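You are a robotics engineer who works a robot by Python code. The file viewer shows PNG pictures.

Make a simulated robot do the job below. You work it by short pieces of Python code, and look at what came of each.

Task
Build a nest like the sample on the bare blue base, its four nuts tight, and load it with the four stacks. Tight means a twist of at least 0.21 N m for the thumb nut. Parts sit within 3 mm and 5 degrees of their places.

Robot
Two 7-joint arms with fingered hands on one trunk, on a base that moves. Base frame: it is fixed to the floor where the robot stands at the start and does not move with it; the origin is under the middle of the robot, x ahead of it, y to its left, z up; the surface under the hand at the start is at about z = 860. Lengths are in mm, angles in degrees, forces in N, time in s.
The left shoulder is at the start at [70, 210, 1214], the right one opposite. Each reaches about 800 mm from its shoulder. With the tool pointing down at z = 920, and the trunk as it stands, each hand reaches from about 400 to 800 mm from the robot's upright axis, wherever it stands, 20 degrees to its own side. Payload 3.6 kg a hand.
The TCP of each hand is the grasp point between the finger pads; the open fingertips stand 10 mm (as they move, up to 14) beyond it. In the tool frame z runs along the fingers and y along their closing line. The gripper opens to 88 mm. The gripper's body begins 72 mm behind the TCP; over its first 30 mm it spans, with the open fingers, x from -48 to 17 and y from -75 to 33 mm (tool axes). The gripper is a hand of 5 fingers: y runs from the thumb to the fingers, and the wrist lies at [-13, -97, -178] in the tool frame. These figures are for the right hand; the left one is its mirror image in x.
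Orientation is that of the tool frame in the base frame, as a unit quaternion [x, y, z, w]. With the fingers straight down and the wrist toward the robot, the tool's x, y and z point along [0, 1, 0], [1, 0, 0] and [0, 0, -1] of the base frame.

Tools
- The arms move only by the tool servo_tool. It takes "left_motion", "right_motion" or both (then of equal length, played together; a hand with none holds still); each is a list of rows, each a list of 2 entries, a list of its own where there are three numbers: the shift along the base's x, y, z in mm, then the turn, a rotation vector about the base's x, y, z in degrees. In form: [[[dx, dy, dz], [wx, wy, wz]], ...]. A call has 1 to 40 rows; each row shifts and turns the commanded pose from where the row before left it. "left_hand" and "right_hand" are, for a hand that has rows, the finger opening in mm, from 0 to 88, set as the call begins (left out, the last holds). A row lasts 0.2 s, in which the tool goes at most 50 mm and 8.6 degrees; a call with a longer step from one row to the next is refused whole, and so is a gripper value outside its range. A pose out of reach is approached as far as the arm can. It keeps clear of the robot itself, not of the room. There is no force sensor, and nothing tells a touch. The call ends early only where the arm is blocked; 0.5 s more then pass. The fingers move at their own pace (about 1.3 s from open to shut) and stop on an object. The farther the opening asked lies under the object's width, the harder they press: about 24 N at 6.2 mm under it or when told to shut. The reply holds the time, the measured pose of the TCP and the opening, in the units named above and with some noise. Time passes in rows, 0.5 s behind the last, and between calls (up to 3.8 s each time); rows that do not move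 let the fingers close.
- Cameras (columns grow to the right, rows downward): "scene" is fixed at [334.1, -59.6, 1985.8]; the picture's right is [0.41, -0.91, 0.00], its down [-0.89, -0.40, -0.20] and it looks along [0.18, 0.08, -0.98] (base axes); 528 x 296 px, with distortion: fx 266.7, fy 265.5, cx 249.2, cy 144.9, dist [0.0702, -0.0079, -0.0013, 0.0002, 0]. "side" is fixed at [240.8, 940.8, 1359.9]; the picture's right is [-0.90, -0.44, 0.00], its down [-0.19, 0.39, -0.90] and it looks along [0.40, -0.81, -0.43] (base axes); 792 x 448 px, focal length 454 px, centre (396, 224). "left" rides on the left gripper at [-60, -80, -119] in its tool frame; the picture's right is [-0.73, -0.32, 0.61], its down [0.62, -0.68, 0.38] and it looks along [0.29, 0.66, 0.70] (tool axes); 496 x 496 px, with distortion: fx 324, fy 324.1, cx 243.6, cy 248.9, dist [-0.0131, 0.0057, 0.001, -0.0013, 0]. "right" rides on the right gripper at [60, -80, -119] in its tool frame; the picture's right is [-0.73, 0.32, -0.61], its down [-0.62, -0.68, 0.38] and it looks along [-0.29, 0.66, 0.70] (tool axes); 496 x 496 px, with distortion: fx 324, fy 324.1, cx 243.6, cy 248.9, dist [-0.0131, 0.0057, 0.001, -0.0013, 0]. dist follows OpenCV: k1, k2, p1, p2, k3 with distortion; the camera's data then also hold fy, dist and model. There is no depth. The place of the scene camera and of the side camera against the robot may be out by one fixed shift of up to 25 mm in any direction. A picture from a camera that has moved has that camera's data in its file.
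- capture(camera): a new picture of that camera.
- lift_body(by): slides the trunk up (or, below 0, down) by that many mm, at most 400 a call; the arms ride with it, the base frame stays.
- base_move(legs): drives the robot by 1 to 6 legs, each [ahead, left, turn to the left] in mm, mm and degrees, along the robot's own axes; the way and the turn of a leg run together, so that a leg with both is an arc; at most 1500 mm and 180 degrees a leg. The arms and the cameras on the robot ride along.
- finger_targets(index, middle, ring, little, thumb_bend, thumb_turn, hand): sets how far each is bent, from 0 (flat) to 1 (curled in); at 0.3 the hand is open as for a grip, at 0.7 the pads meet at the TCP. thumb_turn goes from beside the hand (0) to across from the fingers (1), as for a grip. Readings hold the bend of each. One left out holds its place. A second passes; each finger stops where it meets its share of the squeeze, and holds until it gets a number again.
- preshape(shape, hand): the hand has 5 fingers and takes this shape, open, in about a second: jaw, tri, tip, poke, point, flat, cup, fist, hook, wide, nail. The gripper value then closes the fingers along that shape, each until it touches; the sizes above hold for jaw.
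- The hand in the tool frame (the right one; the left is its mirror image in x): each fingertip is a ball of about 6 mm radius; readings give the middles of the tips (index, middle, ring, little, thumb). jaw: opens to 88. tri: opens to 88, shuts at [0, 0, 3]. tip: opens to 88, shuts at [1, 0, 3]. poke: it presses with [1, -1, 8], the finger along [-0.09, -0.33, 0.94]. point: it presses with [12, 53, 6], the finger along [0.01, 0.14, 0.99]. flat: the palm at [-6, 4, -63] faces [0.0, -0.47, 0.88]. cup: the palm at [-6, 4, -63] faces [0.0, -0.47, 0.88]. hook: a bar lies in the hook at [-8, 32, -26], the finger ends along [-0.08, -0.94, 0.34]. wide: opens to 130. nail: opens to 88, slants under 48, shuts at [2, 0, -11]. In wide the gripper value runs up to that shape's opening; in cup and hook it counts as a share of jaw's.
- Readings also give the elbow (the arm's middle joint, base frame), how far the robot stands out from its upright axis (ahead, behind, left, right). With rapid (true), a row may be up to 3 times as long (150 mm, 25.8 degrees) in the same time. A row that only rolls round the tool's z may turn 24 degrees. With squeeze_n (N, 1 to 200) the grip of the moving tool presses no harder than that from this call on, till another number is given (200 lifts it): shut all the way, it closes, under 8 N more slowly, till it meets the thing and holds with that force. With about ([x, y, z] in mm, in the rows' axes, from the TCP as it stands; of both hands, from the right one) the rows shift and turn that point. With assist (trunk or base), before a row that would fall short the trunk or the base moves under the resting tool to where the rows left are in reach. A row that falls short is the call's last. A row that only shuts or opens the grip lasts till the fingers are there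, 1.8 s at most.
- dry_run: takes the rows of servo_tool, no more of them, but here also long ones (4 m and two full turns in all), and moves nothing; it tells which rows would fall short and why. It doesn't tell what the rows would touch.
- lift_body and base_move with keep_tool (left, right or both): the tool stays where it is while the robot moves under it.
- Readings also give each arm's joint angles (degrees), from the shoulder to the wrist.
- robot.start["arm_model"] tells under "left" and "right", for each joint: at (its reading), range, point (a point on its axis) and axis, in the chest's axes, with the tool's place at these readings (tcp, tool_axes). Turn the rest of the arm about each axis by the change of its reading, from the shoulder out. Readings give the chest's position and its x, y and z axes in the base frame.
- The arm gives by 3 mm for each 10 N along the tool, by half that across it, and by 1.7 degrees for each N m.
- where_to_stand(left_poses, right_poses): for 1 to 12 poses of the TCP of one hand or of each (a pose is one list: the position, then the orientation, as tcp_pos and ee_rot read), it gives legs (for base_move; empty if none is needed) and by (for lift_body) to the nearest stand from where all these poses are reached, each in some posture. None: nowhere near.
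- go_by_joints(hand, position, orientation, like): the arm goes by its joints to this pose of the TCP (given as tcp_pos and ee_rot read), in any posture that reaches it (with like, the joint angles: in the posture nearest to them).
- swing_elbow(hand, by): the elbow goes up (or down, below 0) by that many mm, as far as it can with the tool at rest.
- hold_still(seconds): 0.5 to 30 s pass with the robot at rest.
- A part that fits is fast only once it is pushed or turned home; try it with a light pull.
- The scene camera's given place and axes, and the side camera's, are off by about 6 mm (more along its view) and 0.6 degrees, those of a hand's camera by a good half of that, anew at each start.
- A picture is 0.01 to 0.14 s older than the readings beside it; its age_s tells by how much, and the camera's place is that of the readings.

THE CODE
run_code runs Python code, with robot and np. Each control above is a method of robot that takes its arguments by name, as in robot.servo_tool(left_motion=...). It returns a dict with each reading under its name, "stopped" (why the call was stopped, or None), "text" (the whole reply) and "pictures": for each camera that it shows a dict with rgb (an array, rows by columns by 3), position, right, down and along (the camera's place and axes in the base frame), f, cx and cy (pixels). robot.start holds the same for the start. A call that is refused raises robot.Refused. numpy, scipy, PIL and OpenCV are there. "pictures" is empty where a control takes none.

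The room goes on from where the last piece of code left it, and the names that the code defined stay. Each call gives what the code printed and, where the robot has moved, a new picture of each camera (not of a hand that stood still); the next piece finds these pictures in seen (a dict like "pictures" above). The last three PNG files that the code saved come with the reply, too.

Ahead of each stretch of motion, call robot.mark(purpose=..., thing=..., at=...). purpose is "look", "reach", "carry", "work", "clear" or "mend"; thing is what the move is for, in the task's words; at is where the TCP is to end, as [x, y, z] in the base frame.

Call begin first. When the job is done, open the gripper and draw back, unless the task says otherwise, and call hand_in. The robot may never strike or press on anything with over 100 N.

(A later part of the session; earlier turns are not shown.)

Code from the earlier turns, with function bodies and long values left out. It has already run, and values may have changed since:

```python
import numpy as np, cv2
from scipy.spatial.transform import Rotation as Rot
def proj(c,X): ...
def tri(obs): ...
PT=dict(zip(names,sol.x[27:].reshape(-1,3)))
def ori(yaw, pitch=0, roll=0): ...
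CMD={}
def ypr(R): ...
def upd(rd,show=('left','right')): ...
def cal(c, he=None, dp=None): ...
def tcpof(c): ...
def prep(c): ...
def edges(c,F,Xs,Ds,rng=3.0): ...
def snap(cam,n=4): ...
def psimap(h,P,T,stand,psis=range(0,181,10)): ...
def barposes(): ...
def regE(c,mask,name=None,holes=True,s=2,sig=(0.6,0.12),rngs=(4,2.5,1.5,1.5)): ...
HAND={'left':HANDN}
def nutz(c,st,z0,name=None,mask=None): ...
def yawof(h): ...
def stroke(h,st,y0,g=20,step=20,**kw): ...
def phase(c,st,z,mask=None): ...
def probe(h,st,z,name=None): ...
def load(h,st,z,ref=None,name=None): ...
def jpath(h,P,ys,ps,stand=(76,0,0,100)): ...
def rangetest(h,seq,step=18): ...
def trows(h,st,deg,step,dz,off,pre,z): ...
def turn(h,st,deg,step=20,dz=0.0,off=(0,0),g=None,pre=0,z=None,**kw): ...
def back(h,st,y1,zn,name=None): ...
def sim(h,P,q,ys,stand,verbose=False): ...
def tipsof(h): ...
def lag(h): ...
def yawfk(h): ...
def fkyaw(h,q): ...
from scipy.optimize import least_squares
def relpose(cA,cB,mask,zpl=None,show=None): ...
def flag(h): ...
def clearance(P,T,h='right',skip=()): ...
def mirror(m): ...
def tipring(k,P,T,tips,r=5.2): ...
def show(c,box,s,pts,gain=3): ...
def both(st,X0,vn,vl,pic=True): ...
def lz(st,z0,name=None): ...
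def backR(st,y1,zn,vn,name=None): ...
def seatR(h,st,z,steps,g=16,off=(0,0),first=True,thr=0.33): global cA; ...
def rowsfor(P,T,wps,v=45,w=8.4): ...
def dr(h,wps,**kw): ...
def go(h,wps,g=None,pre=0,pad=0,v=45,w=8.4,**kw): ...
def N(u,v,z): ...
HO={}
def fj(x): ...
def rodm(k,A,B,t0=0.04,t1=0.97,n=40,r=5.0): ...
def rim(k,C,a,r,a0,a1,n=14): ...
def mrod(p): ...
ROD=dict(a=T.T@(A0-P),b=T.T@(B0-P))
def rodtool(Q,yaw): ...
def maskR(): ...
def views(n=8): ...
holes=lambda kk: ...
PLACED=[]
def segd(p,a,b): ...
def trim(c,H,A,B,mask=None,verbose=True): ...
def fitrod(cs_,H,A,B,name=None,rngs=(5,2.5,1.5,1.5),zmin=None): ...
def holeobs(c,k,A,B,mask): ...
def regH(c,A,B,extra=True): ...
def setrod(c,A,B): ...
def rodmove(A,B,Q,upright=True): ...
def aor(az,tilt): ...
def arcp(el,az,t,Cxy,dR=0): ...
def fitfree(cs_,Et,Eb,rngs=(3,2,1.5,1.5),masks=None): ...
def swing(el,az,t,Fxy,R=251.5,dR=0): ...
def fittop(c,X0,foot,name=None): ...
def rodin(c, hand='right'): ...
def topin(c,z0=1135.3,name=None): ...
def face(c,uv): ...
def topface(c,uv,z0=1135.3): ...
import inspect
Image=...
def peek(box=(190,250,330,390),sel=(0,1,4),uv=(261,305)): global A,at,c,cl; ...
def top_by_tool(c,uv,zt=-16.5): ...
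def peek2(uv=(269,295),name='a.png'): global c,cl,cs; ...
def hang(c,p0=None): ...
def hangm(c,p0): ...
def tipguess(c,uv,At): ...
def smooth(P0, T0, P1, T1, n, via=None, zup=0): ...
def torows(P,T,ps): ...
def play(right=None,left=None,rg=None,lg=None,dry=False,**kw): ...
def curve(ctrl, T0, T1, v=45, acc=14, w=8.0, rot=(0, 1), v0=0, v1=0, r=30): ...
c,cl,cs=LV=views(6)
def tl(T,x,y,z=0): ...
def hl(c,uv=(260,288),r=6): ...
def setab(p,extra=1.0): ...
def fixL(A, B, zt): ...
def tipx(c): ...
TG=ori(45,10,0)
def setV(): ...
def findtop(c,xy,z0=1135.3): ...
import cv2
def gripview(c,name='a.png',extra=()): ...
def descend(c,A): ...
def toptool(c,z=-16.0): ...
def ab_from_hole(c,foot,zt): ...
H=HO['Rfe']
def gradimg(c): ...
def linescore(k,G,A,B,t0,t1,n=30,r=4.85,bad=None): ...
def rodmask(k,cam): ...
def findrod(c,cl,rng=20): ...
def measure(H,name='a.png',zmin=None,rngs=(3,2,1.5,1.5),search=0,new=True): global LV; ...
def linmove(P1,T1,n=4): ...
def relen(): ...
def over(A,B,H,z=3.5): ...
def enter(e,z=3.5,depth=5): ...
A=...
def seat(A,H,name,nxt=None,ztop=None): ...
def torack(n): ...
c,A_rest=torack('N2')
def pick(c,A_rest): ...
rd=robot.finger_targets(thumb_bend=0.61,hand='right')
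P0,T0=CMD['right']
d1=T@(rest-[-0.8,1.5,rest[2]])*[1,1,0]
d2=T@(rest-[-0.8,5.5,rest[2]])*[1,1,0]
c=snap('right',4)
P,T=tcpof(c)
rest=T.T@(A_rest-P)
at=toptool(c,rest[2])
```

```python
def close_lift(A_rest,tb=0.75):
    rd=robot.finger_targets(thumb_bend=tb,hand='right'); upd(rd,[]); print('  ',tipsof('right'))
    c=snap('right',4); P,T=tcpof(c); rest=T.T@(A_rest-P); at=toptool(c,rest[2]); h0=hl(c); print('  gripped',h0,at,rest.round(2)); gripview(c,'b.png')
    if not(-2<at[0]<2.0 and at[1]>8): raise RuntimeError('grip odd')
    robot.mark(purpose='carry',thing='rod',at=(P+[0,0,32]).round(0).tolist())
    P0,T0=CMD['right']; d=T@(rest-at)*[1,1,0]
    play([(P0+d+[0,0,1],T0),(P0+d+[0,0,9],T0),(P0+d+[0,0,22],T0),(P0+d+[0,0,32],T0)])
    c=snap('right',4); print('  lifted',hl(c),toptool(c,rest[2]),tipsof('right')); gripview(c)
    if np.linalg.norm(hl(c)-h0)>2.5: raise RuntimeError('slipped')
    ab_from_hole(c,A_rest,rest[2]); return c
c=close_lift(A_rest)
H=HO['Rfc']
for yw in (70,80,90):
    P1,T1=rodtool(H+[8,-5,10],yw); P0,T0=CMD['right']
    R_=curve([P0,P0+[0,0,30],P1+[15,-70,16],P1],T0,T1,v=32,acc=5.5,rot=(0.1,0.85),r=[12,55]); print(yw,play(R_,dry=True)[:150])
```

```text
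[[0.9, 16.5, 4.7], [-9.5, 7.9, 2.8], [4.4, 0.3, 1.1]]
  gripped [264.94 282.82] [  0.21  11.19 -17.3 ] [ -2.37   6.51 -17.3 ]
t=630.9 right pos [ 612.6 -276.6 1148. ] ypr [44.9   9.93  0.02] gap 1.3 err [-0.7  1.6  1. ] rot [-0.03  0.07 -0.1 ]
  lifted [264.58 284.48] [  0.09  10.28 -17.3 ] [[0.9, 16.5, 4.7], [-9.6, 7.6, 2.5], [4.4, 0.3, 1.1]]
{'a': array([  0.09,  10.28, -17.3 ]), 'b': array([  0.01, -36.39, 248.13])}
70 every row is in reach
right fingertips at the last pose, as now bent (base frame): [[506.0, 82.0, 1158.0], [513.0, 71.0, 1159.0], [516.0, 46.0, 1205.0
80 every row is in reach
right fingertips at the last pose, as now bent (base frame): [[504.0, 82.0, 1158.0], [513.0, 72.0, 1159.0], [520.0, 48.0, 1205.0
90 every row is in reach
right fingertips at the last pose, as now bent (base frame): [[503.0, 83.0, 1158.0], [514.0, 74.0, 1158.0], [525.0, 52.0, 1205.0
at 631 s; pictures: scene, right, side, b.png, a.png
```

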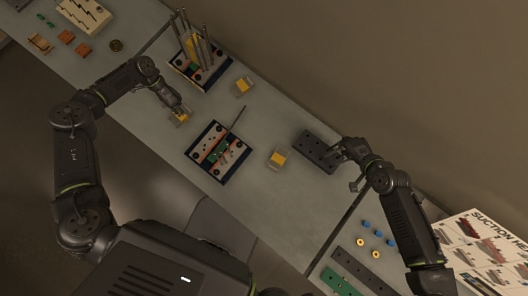

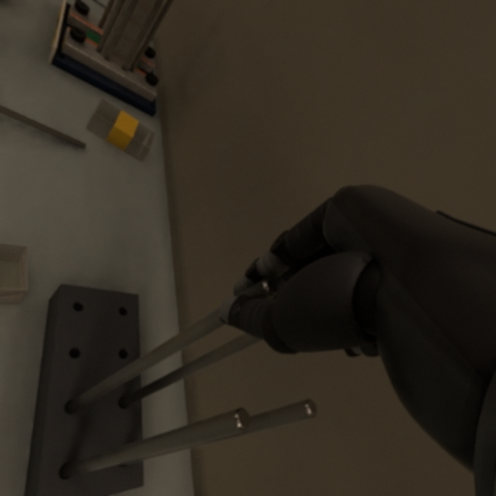

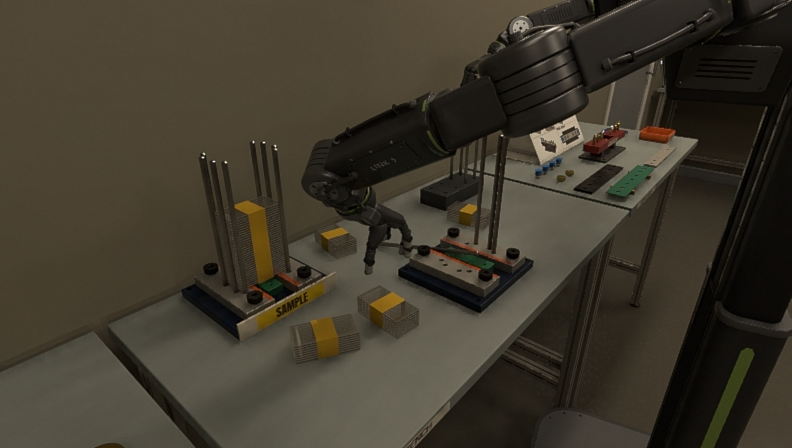

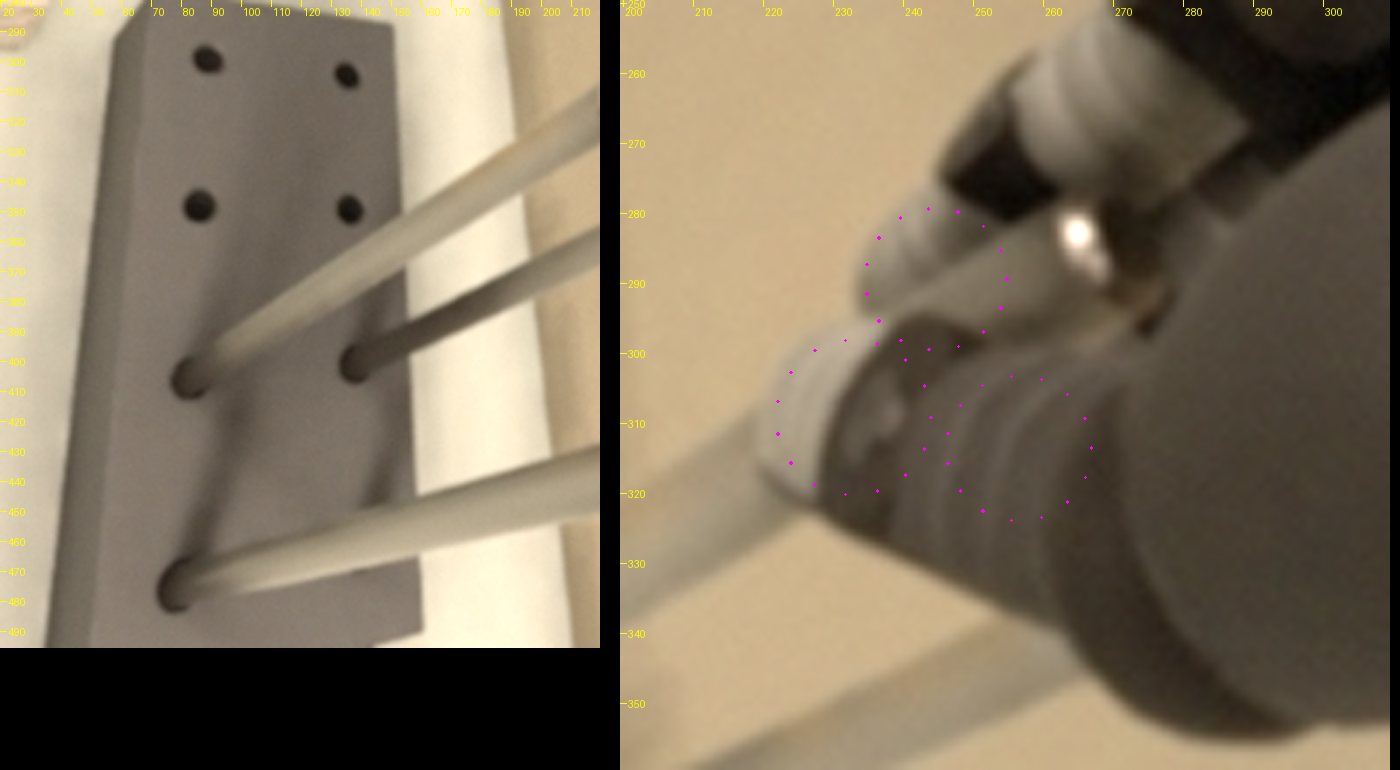

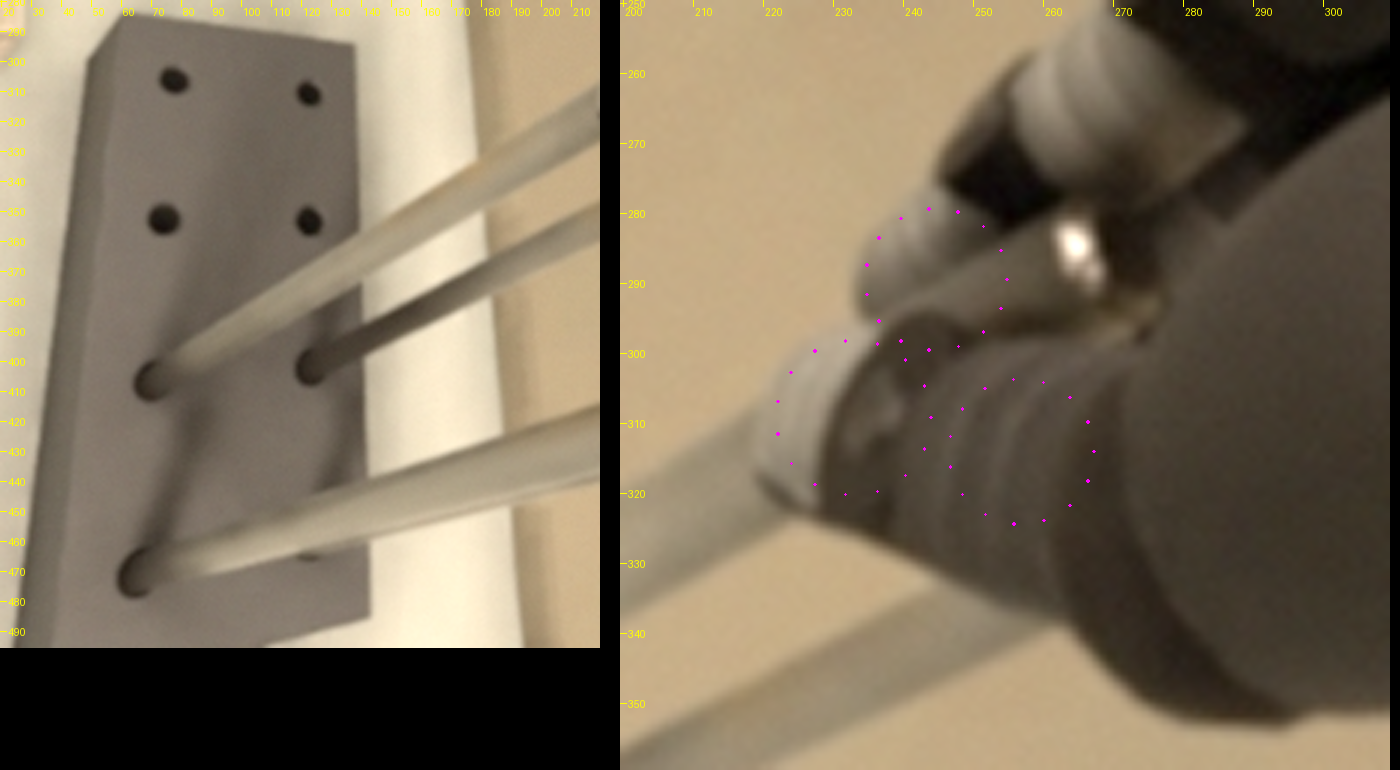

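```python
def predict(dx=-11,dy=-3):
    b=ROD['b']+[dx,dy,0]; d=b-ROD['a']; d[2]=np.sqrt(269.3**2-d[0]**2-d[1]**2); ROD['b']=ROD['a']+d
predict()
P1,T1=rodtool(H+[8,-3,20],85); P0,T0=CMD['right']
R_=curve([P0,P0+[0,0,31],P1+[12,-70,8],P1],T0,T1,v=32,acc=5.5,rot=(0.1,0.85),r=[12,55])
print(len(R_),[(Q+R@ROD['b']).round(0).tolist() for Q,R in R_])
robot.mark(purpose='carry',thing='rod',at=P1.round(0).tolist())
rd=play(R_); print(tipsof('right'))
c=snap('right',4); print(hl(c)); P,T=tcpof(c); gripview(c,'b.png',[proj(cal(c),P+T@ROD['b'])])
A,B=measure(H,search=18)
```

```text
18 [[624.0, -283.0, 901.0], [624.0, -283.0, 910.0], [623.0, -281.0, 923.0], [617.0, -264.0, 928.0], [608.0, -239.0, 927.0], [597.0, -209.0, 927.0], [586.0, -179.0, 927.0], [575.0, -148.0, 927.0], [564.0, -118.0, 927.0], [552.0, -88.0, 926.0], [541.0, -57.0, 926.0], [530.0, -27.0, 926.0], [520.0, 3.0, 924.0], [514.0, 27.0, 923.0], [510.0, 46.0, 921.0], [507.0, 60.0, 919.0], [506.0, 69.0, 918.0], [505.0, 73.0, 918.0]]
t=635.6 right pos [ 503.4   67.7 1168.7] ypr [85.17 10.7   2.53] gap 1.3 err [-0.3  1.6  0.5] rot [ 0.07  0.16 -0.05]
[[0.9, 16.5, 4.7], [-9.6, 7.6, 2.5], [4.4, 0.3, 1.1]]
[266.36 287.96]
  regE dp [ 0.24 -2.28 -2.1   0.17 -0.08 -0.13] n 219 med 0.63 |  regE dp [-0.19 -1.93 -1.62 -0.09 -0.03  0.04] n 226 med 0.3 |
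   search [ -1.4    9.36 -17.3 ] [ -3.  -40.4 247.6] 0.541
   regH [ 0.48 -2.12 -0.13  0.07  0.09 -0.  ] 1 rms [0. 0.]
   trim right [-0.35 -0.91] 2 [0.11 0.08]
   trim left [ 0.05 -0.06] 5 [0.23 0.16]
   trim side [0.27 0.02] 5 [0.19 0.33]
  ROD tip-hole [-0.56 -2.79 20.32] top-hole [  7.54  -2.44 290.71] tilt [1.72 0.07] L 270.5 [('right', 124, 0.43), ('left', 129, 0.2), ('side', 112, 0.33)]
   in tool [ -0.5  11.5 -16.9] [ -5.4 -40.  248.6] [[0.9, 16.5, 4.7], [-9.6, 7.6, 2.5], [4.4, 0.3, 1.1]]
at 636 s; pictures: scene, right, side, b.png, a.png
```

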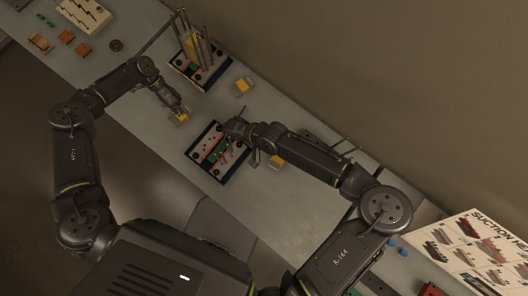

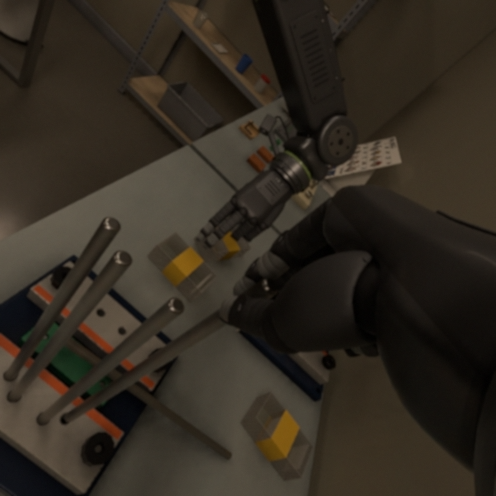

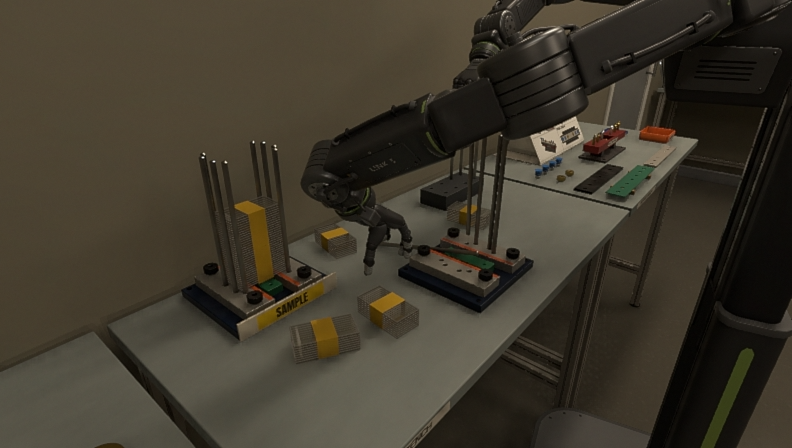

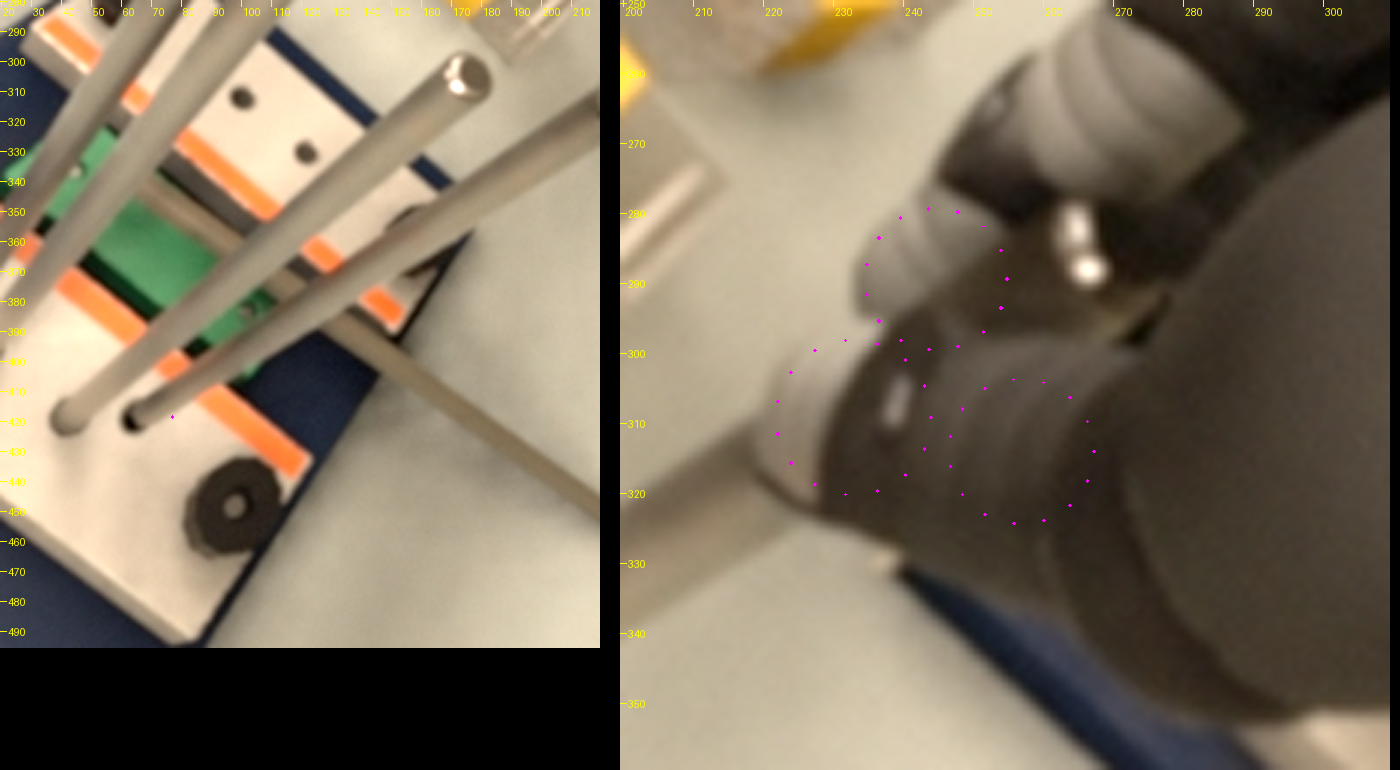

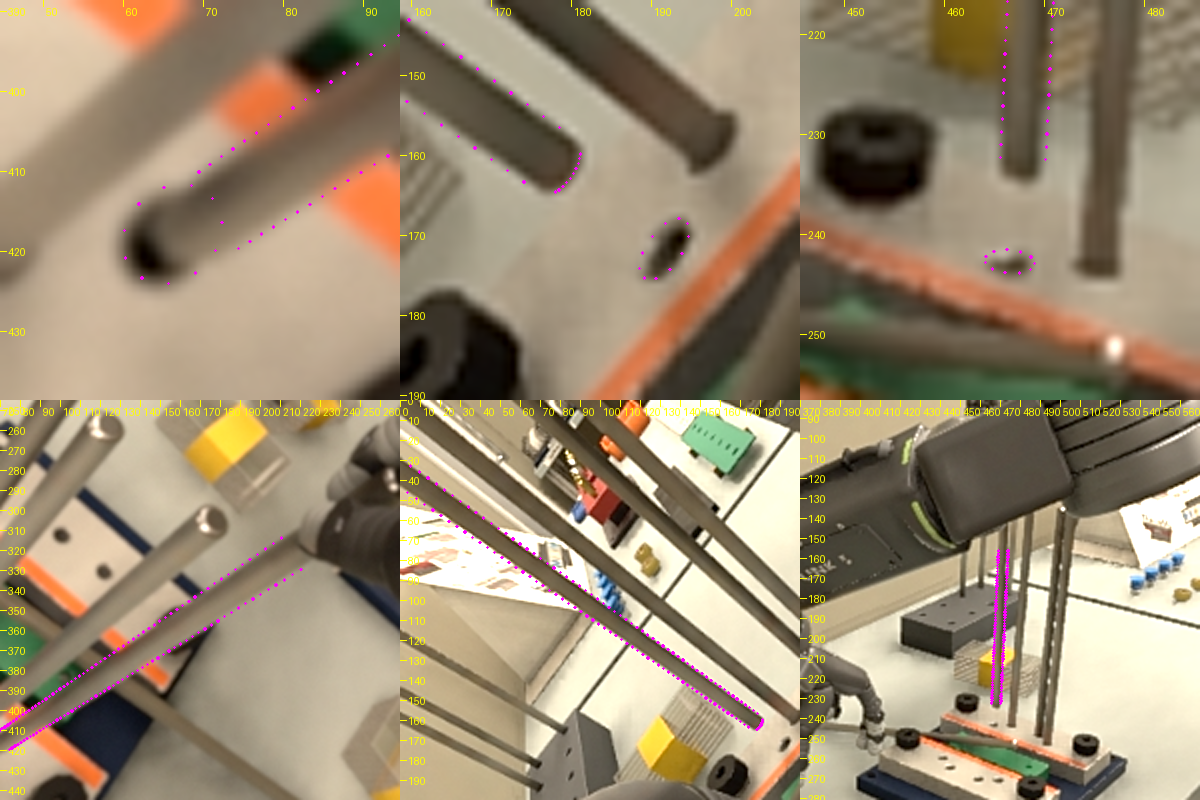

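```python
def regR(c,A,B,cam='right'):
    F=prep(c); pr=np.r_[[1.5]*3,[0.12]*3]; d0=np.array([0,-1,0,0.08,0.08,0]) if cam=='right' else c['dp'].copy()
    for rng in (2.5,1.5):
        k=cal(c); h_,w_=k['rgb'].shape[:2]; D=[]
        allr=[(A,B)]+[(HO[n]+[0,0,249.2],HO[n]) for n in PLACED]
        for j,(a,b) in enumerate(allr):
            if j==0: continue
            X,Tn=rodm(k,a,b,0.04,0.98,30,4.9); E,nr,ok=edges(k,F,X,Tn,rng); u=proj(k,X); s=k['f']/np.maximum(40,(X-k['position'])@k['along'])
            ok&=(u[:,0]>4)&(u[:,1]>4)&(u[:,0]<w_-5)&(u[:,1]<h_-5); q=np.clip(u.round().astype(int),0,[w_-1,h_-1]); ok&=~HAND[cam][q[:,1],q[:,0]]
            for i,(a2,b2) in enumerate(allr):
                if i!=j: ua,ub=proj(k,a2),proj(k,b2); ok&=np.array([segd(x,ua,ub) for x in u])>5.5*s+2.5
            wt=0.6+1.2*(X[:,2]-897.8)/249
            D.append((X[ok],E[ok],nr[ok],wt[ok]*s[ok].clip(1,None)))
        Xs,Us=holeobs(c,k,A,B,HAND[cam]); bad=cv2.dilate(rodmask(k,'x').astype(np.uint8),np.ones((9,9),np.uint8))>0
        keep=[i for i,u in enumerate(Us) if not bad[int(u[1]),int(u[0])]]; Xs=np.array([Xs[i] for i in keep]).reshape(-1,3); Us=np.array([Us[i] for i in keep]).reshape(-1,2)
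        X,E,nr,wt=[np.concatenate(x) for x in zip(*D)]
        def f(d):
            kk=cal(c,None,d); r=[((proj(kk,X)-E)*nr).sum(1)/wt,np.repeat((d-d0)/pr/3,9)]
            if len(Xs): r.append(((proj(kk,Xs)-Us)/0.2).ravel())
            return np.concatenate(r)
        so=least_squares(f,c['dp'],loss='soft_l1',x_scale=pr); c['dp']=so.x
    k=cal(c); print('   regR',so.x.round(2),'holes',len(Xs),(proj(k,Xs)-Us).round(1).tolist() if len(Xs) else '','rod pts',len(X),np.median(np.abs(((proj(k,X)-E)*nr).sum(1))).round(2))
regH_old=regH
def regH(c,A,B): regR(c,A,B)
trim_old=trim
def trim(c,H,A,B,mask=None,verbose=True): return cal(c) if c['cam']=='right' else trim_old(c,H,A,B,mask,verbose)
A,B=measure(H,new=False)
P1,T1=rodmove(A,B,H+[0,0,5.5])
rd=play(linmove(P1,T1,4)); relen()
A,B=measure(H,search=8)
```

```text
regR [ 0.67 -1.35  0.    0.04 -0.01 -0.01] holes 0  rod pts 180 0.51
   trim left [ 0.05 -0.06] 5 [0.23 0.16]
   trim side [0.27 0.02] 5 [0.19 0.33]
  ROD tip-hole [-0.6  -1.91 20.74] top-hole [  7.6   -0.76 290.53] tilt [1.74 0.24] L 269.9 [('right', 124, 0.44), ('left', 129, 0.2), ('side', 111, 0.17)]
   in tool [ -0.4  12.3 -16.4] [ -4.7 -39.8 248.4] [[0.9, 16.5, 4.7], [-9.6, 7.6, 2.5], [4.4, 0.3, 1.1]]
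t=636.9 right pos [ 496.9   68.4 1155.1] ypr [85.14 10.87  0.92] gap 1.3 err [0.2 1.4 2.1] rot [-0.13  0.29 -0.09]
  regE dp [-1.54 -2.2  -3.66  0.28 -0.   -0.12] n 230 med 0.56 |  regE dp [-0.25 -2.13 -1.59 -0.04 -0.01  0.04] n 224 med 0.3 |
   search [ -0.34  12.07 -16.43] [ -4.2 -38.6 248.2] 0.554
   regR [-0.96 -1.96 -1.36  0.01  0.09 -0.04] holes 1 [[0.0, 0.1]] rod pts 157 0.55
   trim left [-0.02  0.02] 4 [0.24 0.18]
   trim side [0.1  0.01] 4 [0.15 0.34]
  ROD tip-hole [-1.59 -0.8   6.13] top-hole [  0.07  -0.93 276.16] tilt [ 0.35 -0.03] L 270.0 [('right', 126, 0.48), ('left', 130, 0.3), ('side', 120, 0.25)]
   in tool [ -0.1  11.8 -17.8] [ -3.2 -39.1 247.4] [[0.9, 16.5, 4.7], [-9.6, 7.6, 2.5], [4.4, 0.3, 1.1]]
at 637 s; pictures: scene, right, side, a.png
```

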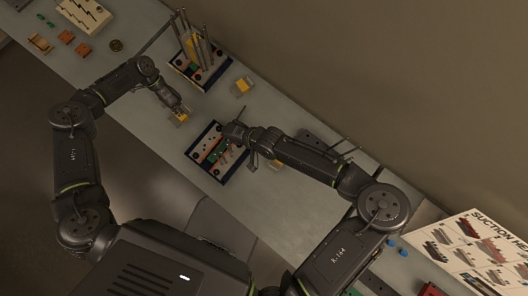

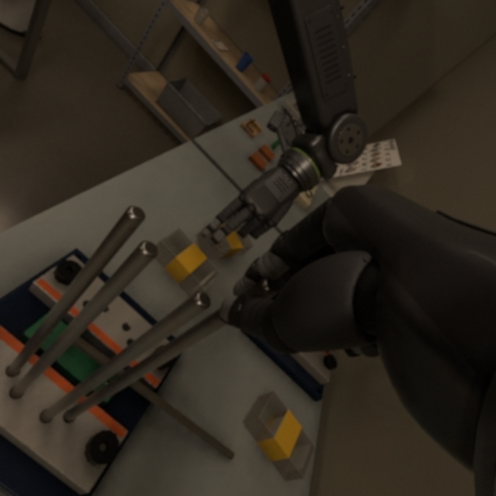

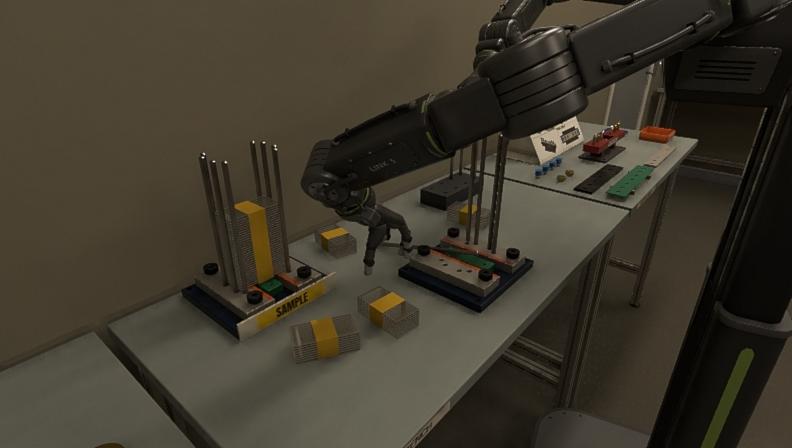

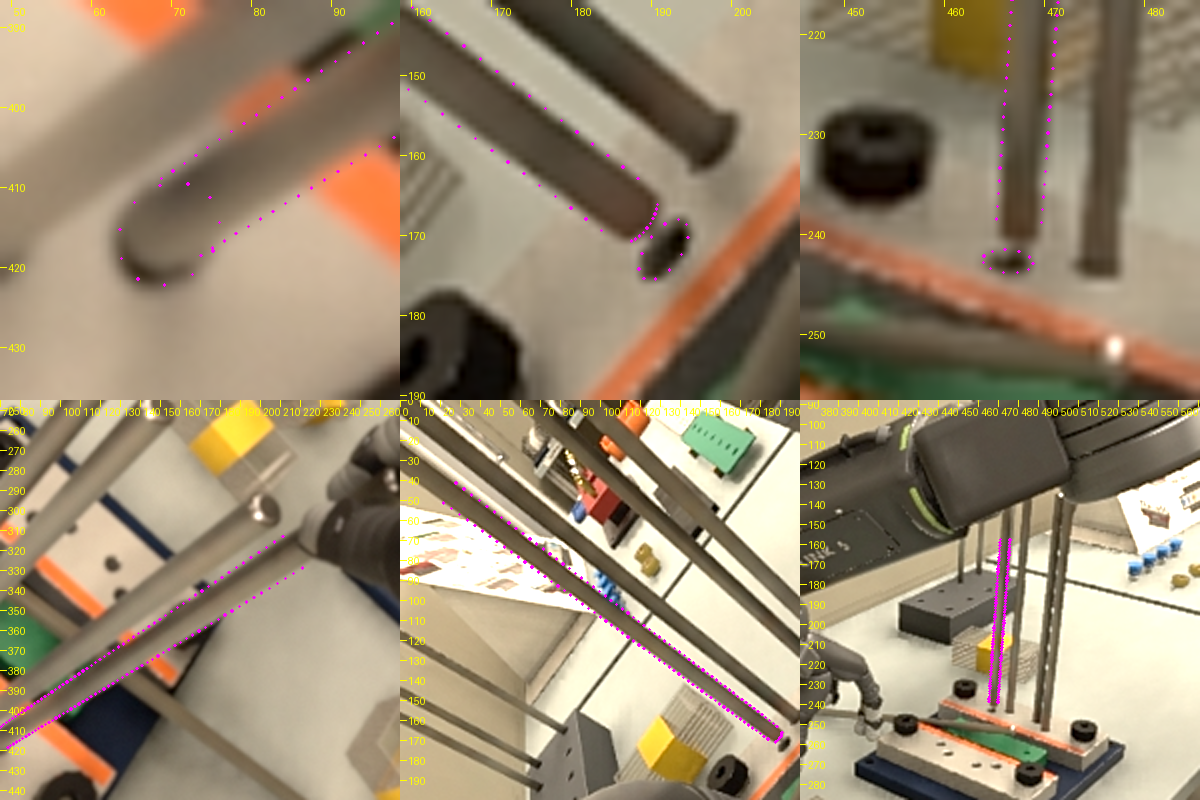

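```python
def enter(e,z=3.5,depth=5):
    P0,T0=CMD['right']; d=-np.r_[e,0]
    ps=[(P0+d*i/4+[0,0,-(z-1.5)*i/4],T0) for i in (1,2,3,4)]+[(P0+d+[0,0,-z-1.5],T0),(P0+d+[0,0,-z-depth],T0)]
    play(ps); relen(); A,B=measure(H,zmin=H[2]+2,rngs=(3.5,2,1.5,1.5)); print(hl(LV[0]),tipsof('right')); return A,B
A,B=enter((B-H)[:2],z=(B-H)[2])
gripview(LV[0],'b.png')
```

```text
t=638.6 right pos [ 497.6   70.4 1143.5] ypr [85.15 10.86  1.04] gap 0.3 err [-0.7  2.7  1.6] rot [-0.13  0.41 -0.08]
  regE dp [-1.3  -1.33 -4.13  0.54 -0.08 -0.05] n 228 med 0.55 |  regE dp [-0.24 -2.56 -2.07 -0.11 -0.04  0.04] n 228 med 0.3 |
   regR [-1.13 -0.62 -0.24  0.05  0.09 -0.08] holes 1 [[0.1, 0.1]] rod pts 169 0.5
   trim left [-0.13  0.17] 3 [0.16 0.21]
   trim side [0.07 0.01] 4 [0.14 0.35]
  ROD tip-hole [-0.11  0.87 -2.8 ] top-hole [  3.18   0.97 266.71] tilt [0.7  0.02] L 269.5 [('right', 126, 0.44), ('left', 120, 0.31), ('side', 120, 0.24)]
   in tool [ -1.4  12.4 -19.1] [ -2.8 -39.  245.4] [[1.2, 15.8, 5.2], [-9.9, 7.0, 3.1], [4.9, 2.6, 1.0]]
[265.98 283.98] [[1.2, 15.8, 5.2], [-9.9, 7.0, 3.1], [4.9, 2.6, 1.0]]
at 639 s; pictures: scene, right, side, a.png, b.png
```

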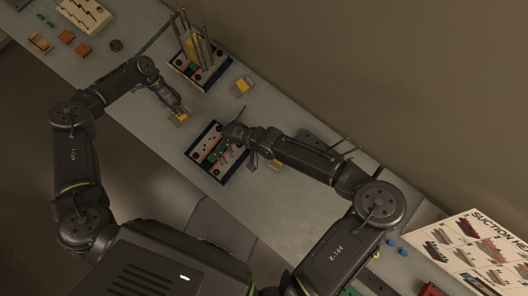

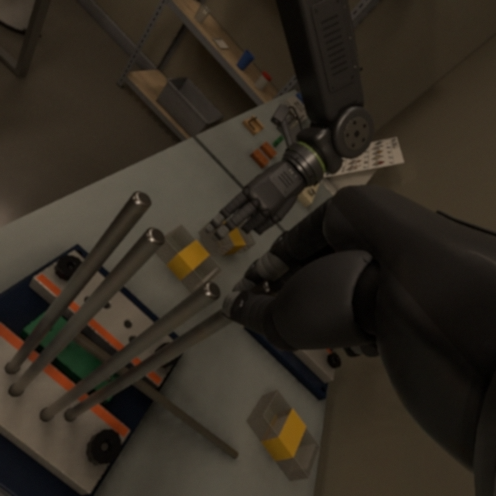

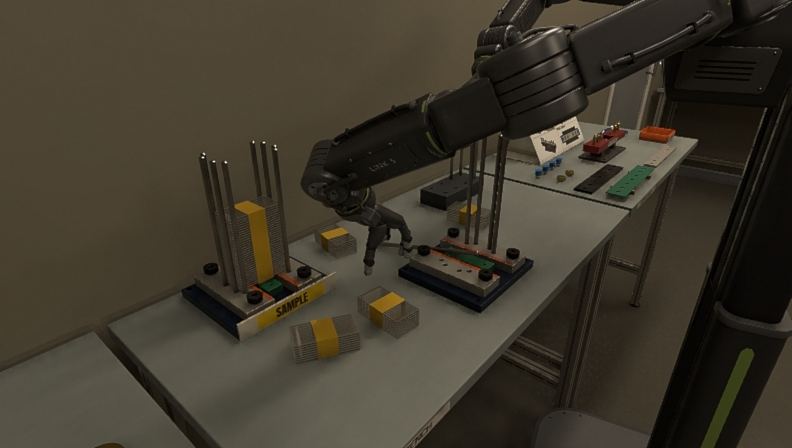

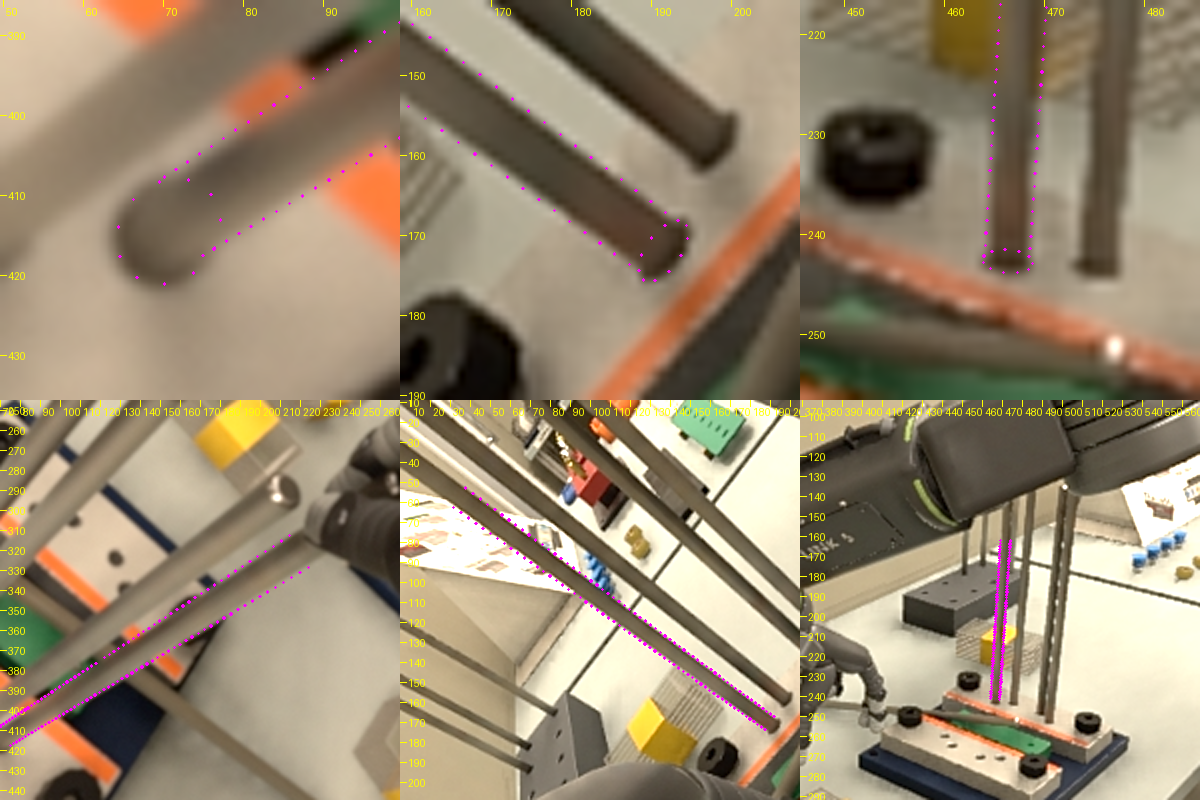

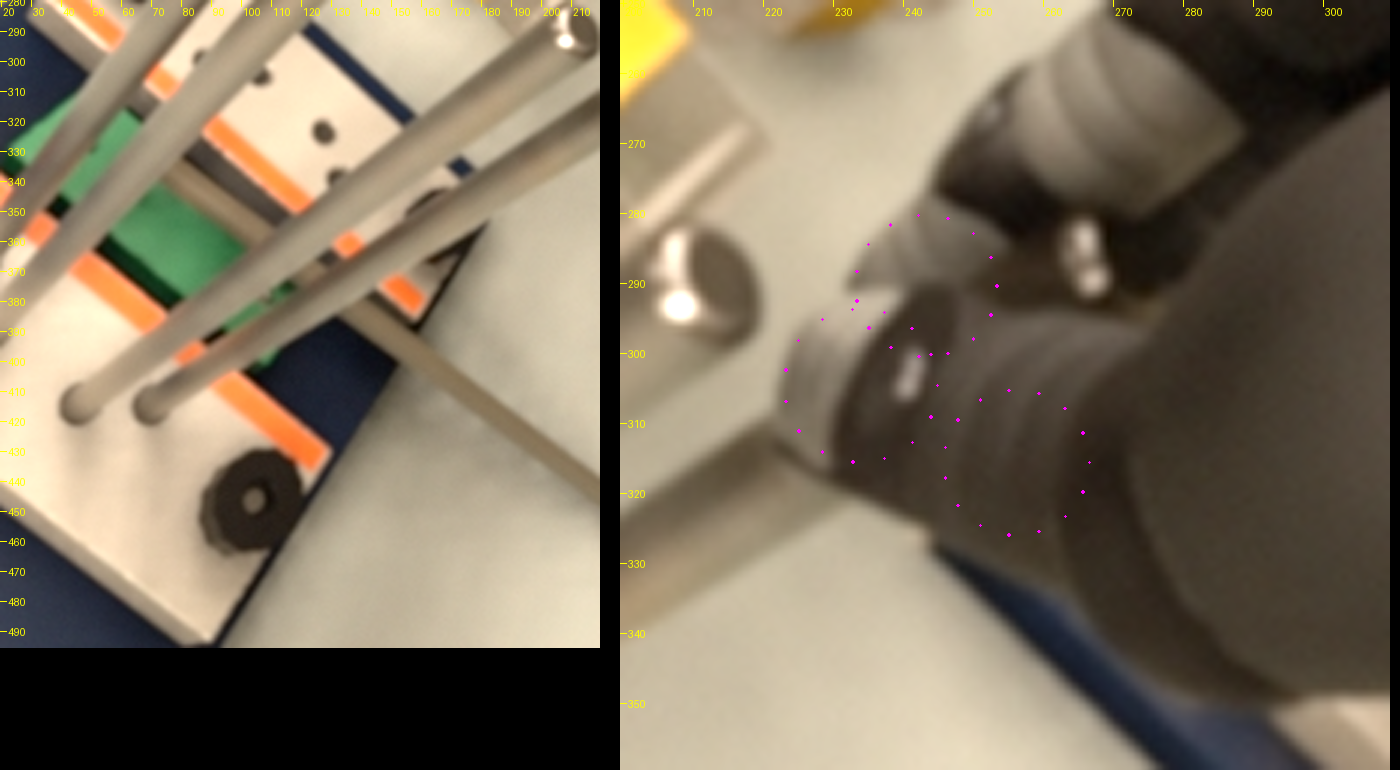

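```python
cK=seat(A,H,'Rfc')
cl=snap('left',6); cs=snap('side',6); csc=snap('scene',6)
regE(cl,HAND['left'],sig=(1.5,0.15))
```

```text
seat dz -13.7 [-3.2 -1.   0. ]
t=640.1 right pos [ 494.5   67.7 1130.8] ypr [85.14 10.87  0.92] gap 0.3 err [-0.7  0.9  2.6] rot [-0.13  0.29 -0.09]
[266.69 289.62]
t=642.3 right pos [ 494.    70.4 1164.5] ypr [85.14 10.87  0.92] gap 15.2 err [-1.8  1.7  2.3] rot [-0.13  0.29 -0.09]
  regE dp [-2.02 -2.91 -1.68  0.26  0.01 -0.09] n 233 med 0.59
  regE dp [-0.3  -2.26 -1.93 -0.08 -0.04  0.05] n 227 med 0.29
at 643 s; pictures: scene, right, side, b.png
```

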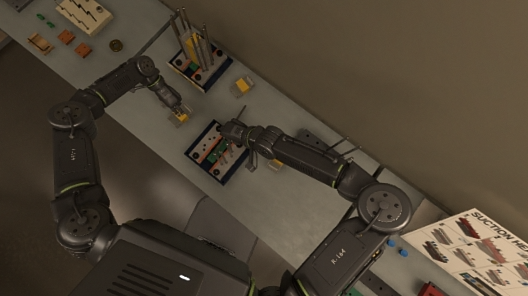

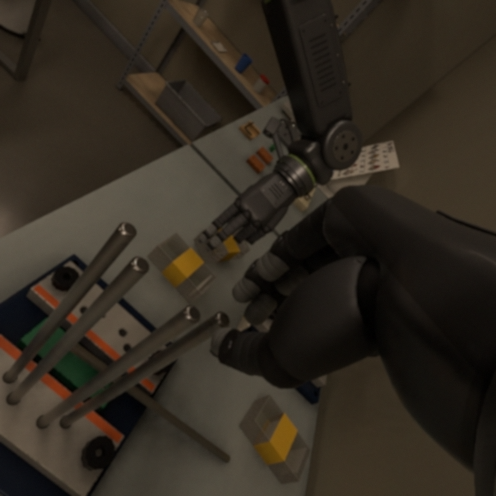

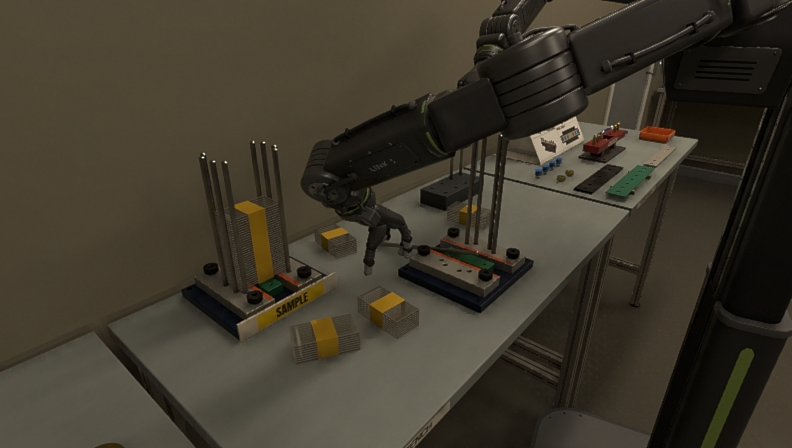

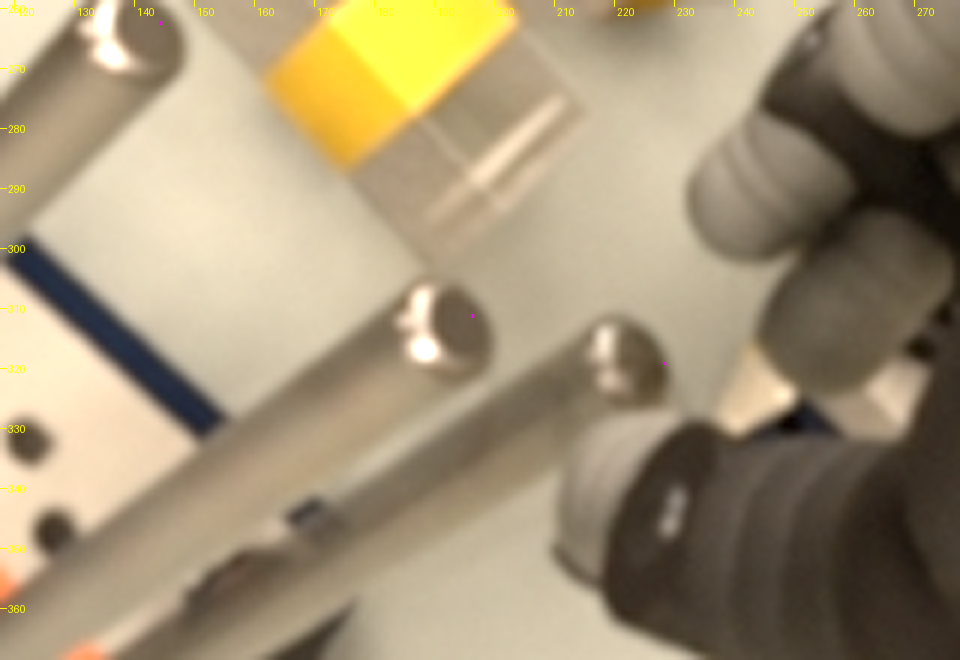

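```python
c=cK; regR(c,np.array([497,76,1400.]),np.array([497,76,1399.]))
k,kl,ks,kc=cal(c),cal(cl),cal(cs),cal(csc)
Ef,er=tri([(k,np.array([226.5,458.])),(ks,np.array([372,242.5])),(kc,np.array([245,105.]))]); print(Ef,er)
print(proj(kl,np.array([455,140,912.])))
Et,Eb=fitfree([c,cl,cs,csc],np.array([455,140,912.]),Ef)
pts=lambda kk:[proj(kk,Et+(Eb-Et)*t) for t in np.linspace(0,1,11)]
W_=Image.new('RGB',(1500,1000))
W_.paste(show(c,(40,310,250,480),3,pts(k),gain=3),(0,0))
W_.paste(show(cl,(140,120,280,300),4,pts(kl),gain=2),(900,0))
W_.paste(show(cs,(360,220,500,280),6,pts(ks),gain=2.2),(0,560))
W_.save('a.png')
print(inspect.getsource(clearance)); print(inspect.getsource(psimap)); 
```

```text
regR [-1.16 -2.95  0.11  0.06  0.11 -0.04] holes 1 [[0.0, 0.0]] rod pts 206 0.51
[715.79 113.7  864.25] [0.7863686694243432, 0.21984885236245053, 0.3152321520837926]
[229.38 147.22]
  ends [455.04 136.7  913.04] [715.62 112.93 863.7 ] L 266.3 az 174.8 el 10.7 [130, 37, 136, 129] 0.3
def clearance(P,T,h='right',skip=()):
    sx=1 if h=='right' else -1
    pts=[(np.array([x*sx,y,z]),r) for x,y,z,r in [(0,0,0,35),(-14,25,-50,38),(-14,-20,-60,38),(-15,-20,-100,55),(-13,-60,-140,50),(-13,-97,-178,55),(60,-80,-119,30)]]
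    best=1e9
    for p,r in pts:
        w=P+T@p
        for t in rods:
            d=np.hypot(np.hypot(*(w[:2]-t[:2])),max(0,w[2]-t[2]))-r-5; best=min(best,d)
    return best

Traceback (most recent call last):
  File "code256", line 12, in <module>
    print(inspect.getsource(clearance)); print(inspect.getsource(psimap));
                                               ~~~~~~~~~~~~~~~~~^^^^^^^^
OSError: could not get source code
at 643 s; pictures: a.png
```

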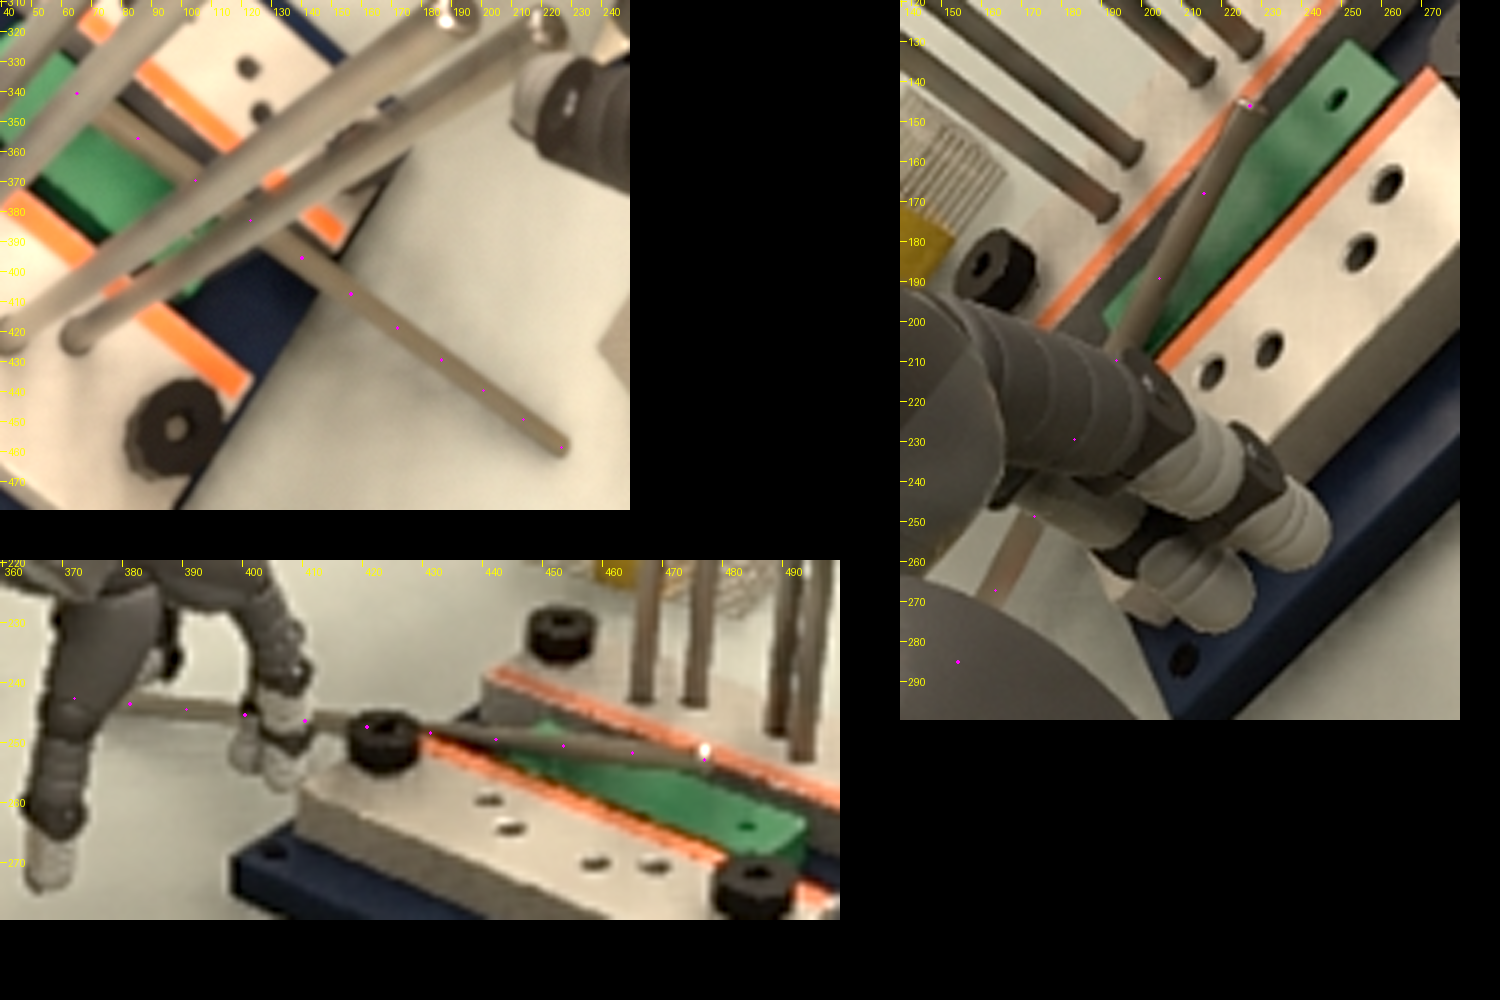

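```python
ax=(Eb-Et)/np.linalg.norm(Eb-Et); Cm=Et+ax*134.7+[0,0,0.5]; print(Cm,ax)
yv=np.cross([0,0,-1.],ax); yv/=np.linalg.norm(yv); Tp=np.c_[ax,yv,np.cross(ax,yv)]; print(Tp,ypr(Tp))
Pp=Cm+ax*3-Tp[:,2]*2.5
def hs(az):
    z=np.array([np.cos(np.radians(az)),np.sin(np.radians(az)),0]); x=np.array([0,0,-1.]); return np.c_[x,np.cross(z,x),z]
H=HO['Lnc']
for az in (-60,-75,-90,-105):
    Th=hs(az); Ph=H+[0,0,132+10]-Th[:,2]*2.5
    wps=[(Pp+[0,0,50],Tp),(Pp,Tp),(Pp+[0,30,60],Tp),(np.array([590,230,1060.]),Th),(Ph,Th),(Ph-[0,0,30],Th)]
    print(az,dr('left',wps))
q=lambda P,T:np.r_[P,Rot.from_matrix(T).as_quat()].tolist()
print(robot.where_to_stand(left_poses=[q(Pp,Tp),q(Ph,hs(-75))])['text'])
for dz in (0,-40,-80,-120):
    print(dz,'pick',psimap('left',Pp,Tp,(79,2,0,185+dz)))
    for az in (-60,-75,-90,-105): print('   ',az,psimap('left',H+[0,0,130],hs(az),(79,2,0,185+dz)))
```

```text
[586.86 124.67 888.58] [ 0.98 -0.09 -0.19]
[[ 0.98 -0.09 -0.18]
 [-0.09 -1.    0.02]
 [-0.19 -0.   -0.98]] [-95.21  -0.   -10.68]
-60 (32, 'every row is in reach')
-75 (31, 'every row is in reach')
-90 (29, 'every row is in reach')
-105 (28, 'left hand would fall short: row 14, 15, 16, 17, 18, 20 (row 14: joint 5, 6 at its end (1 is at the shoulder); short by 3.0 mm and 2.0 degrees; another posture of the arm ')
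legs: [[75.0, 0.0, 0.0]]
by: -100.0
0 pick 6----------+---3333
    -60 ++++--+++-+++++6666
    -75 ++++++--+++++++-333
    -90 66+++++--++++++-333
    -105 6666------+++++-333
-40 pick 66666----------3333
    -60 +++++-++---++++6666
    -75 ++++++--+++-++-3333
    -90 66+++++--+++++-3333
    -105 666+++++--++++-3331
-80 pick 666666---------3332
    -60 +++++-+-----++-3336
    -75 +++++++-++-----3311
    -90 66++++++-++++--3311
    -105 666+++++--+++--3311
-120 pick 6666666--------3332
    -60 ++++++--------33166
    -75 +++++++-+-----31116
    -90 6-++++++-+++--31111
    -105 666+++++--+++-31111
at 643 s; pictures: scene, side
```

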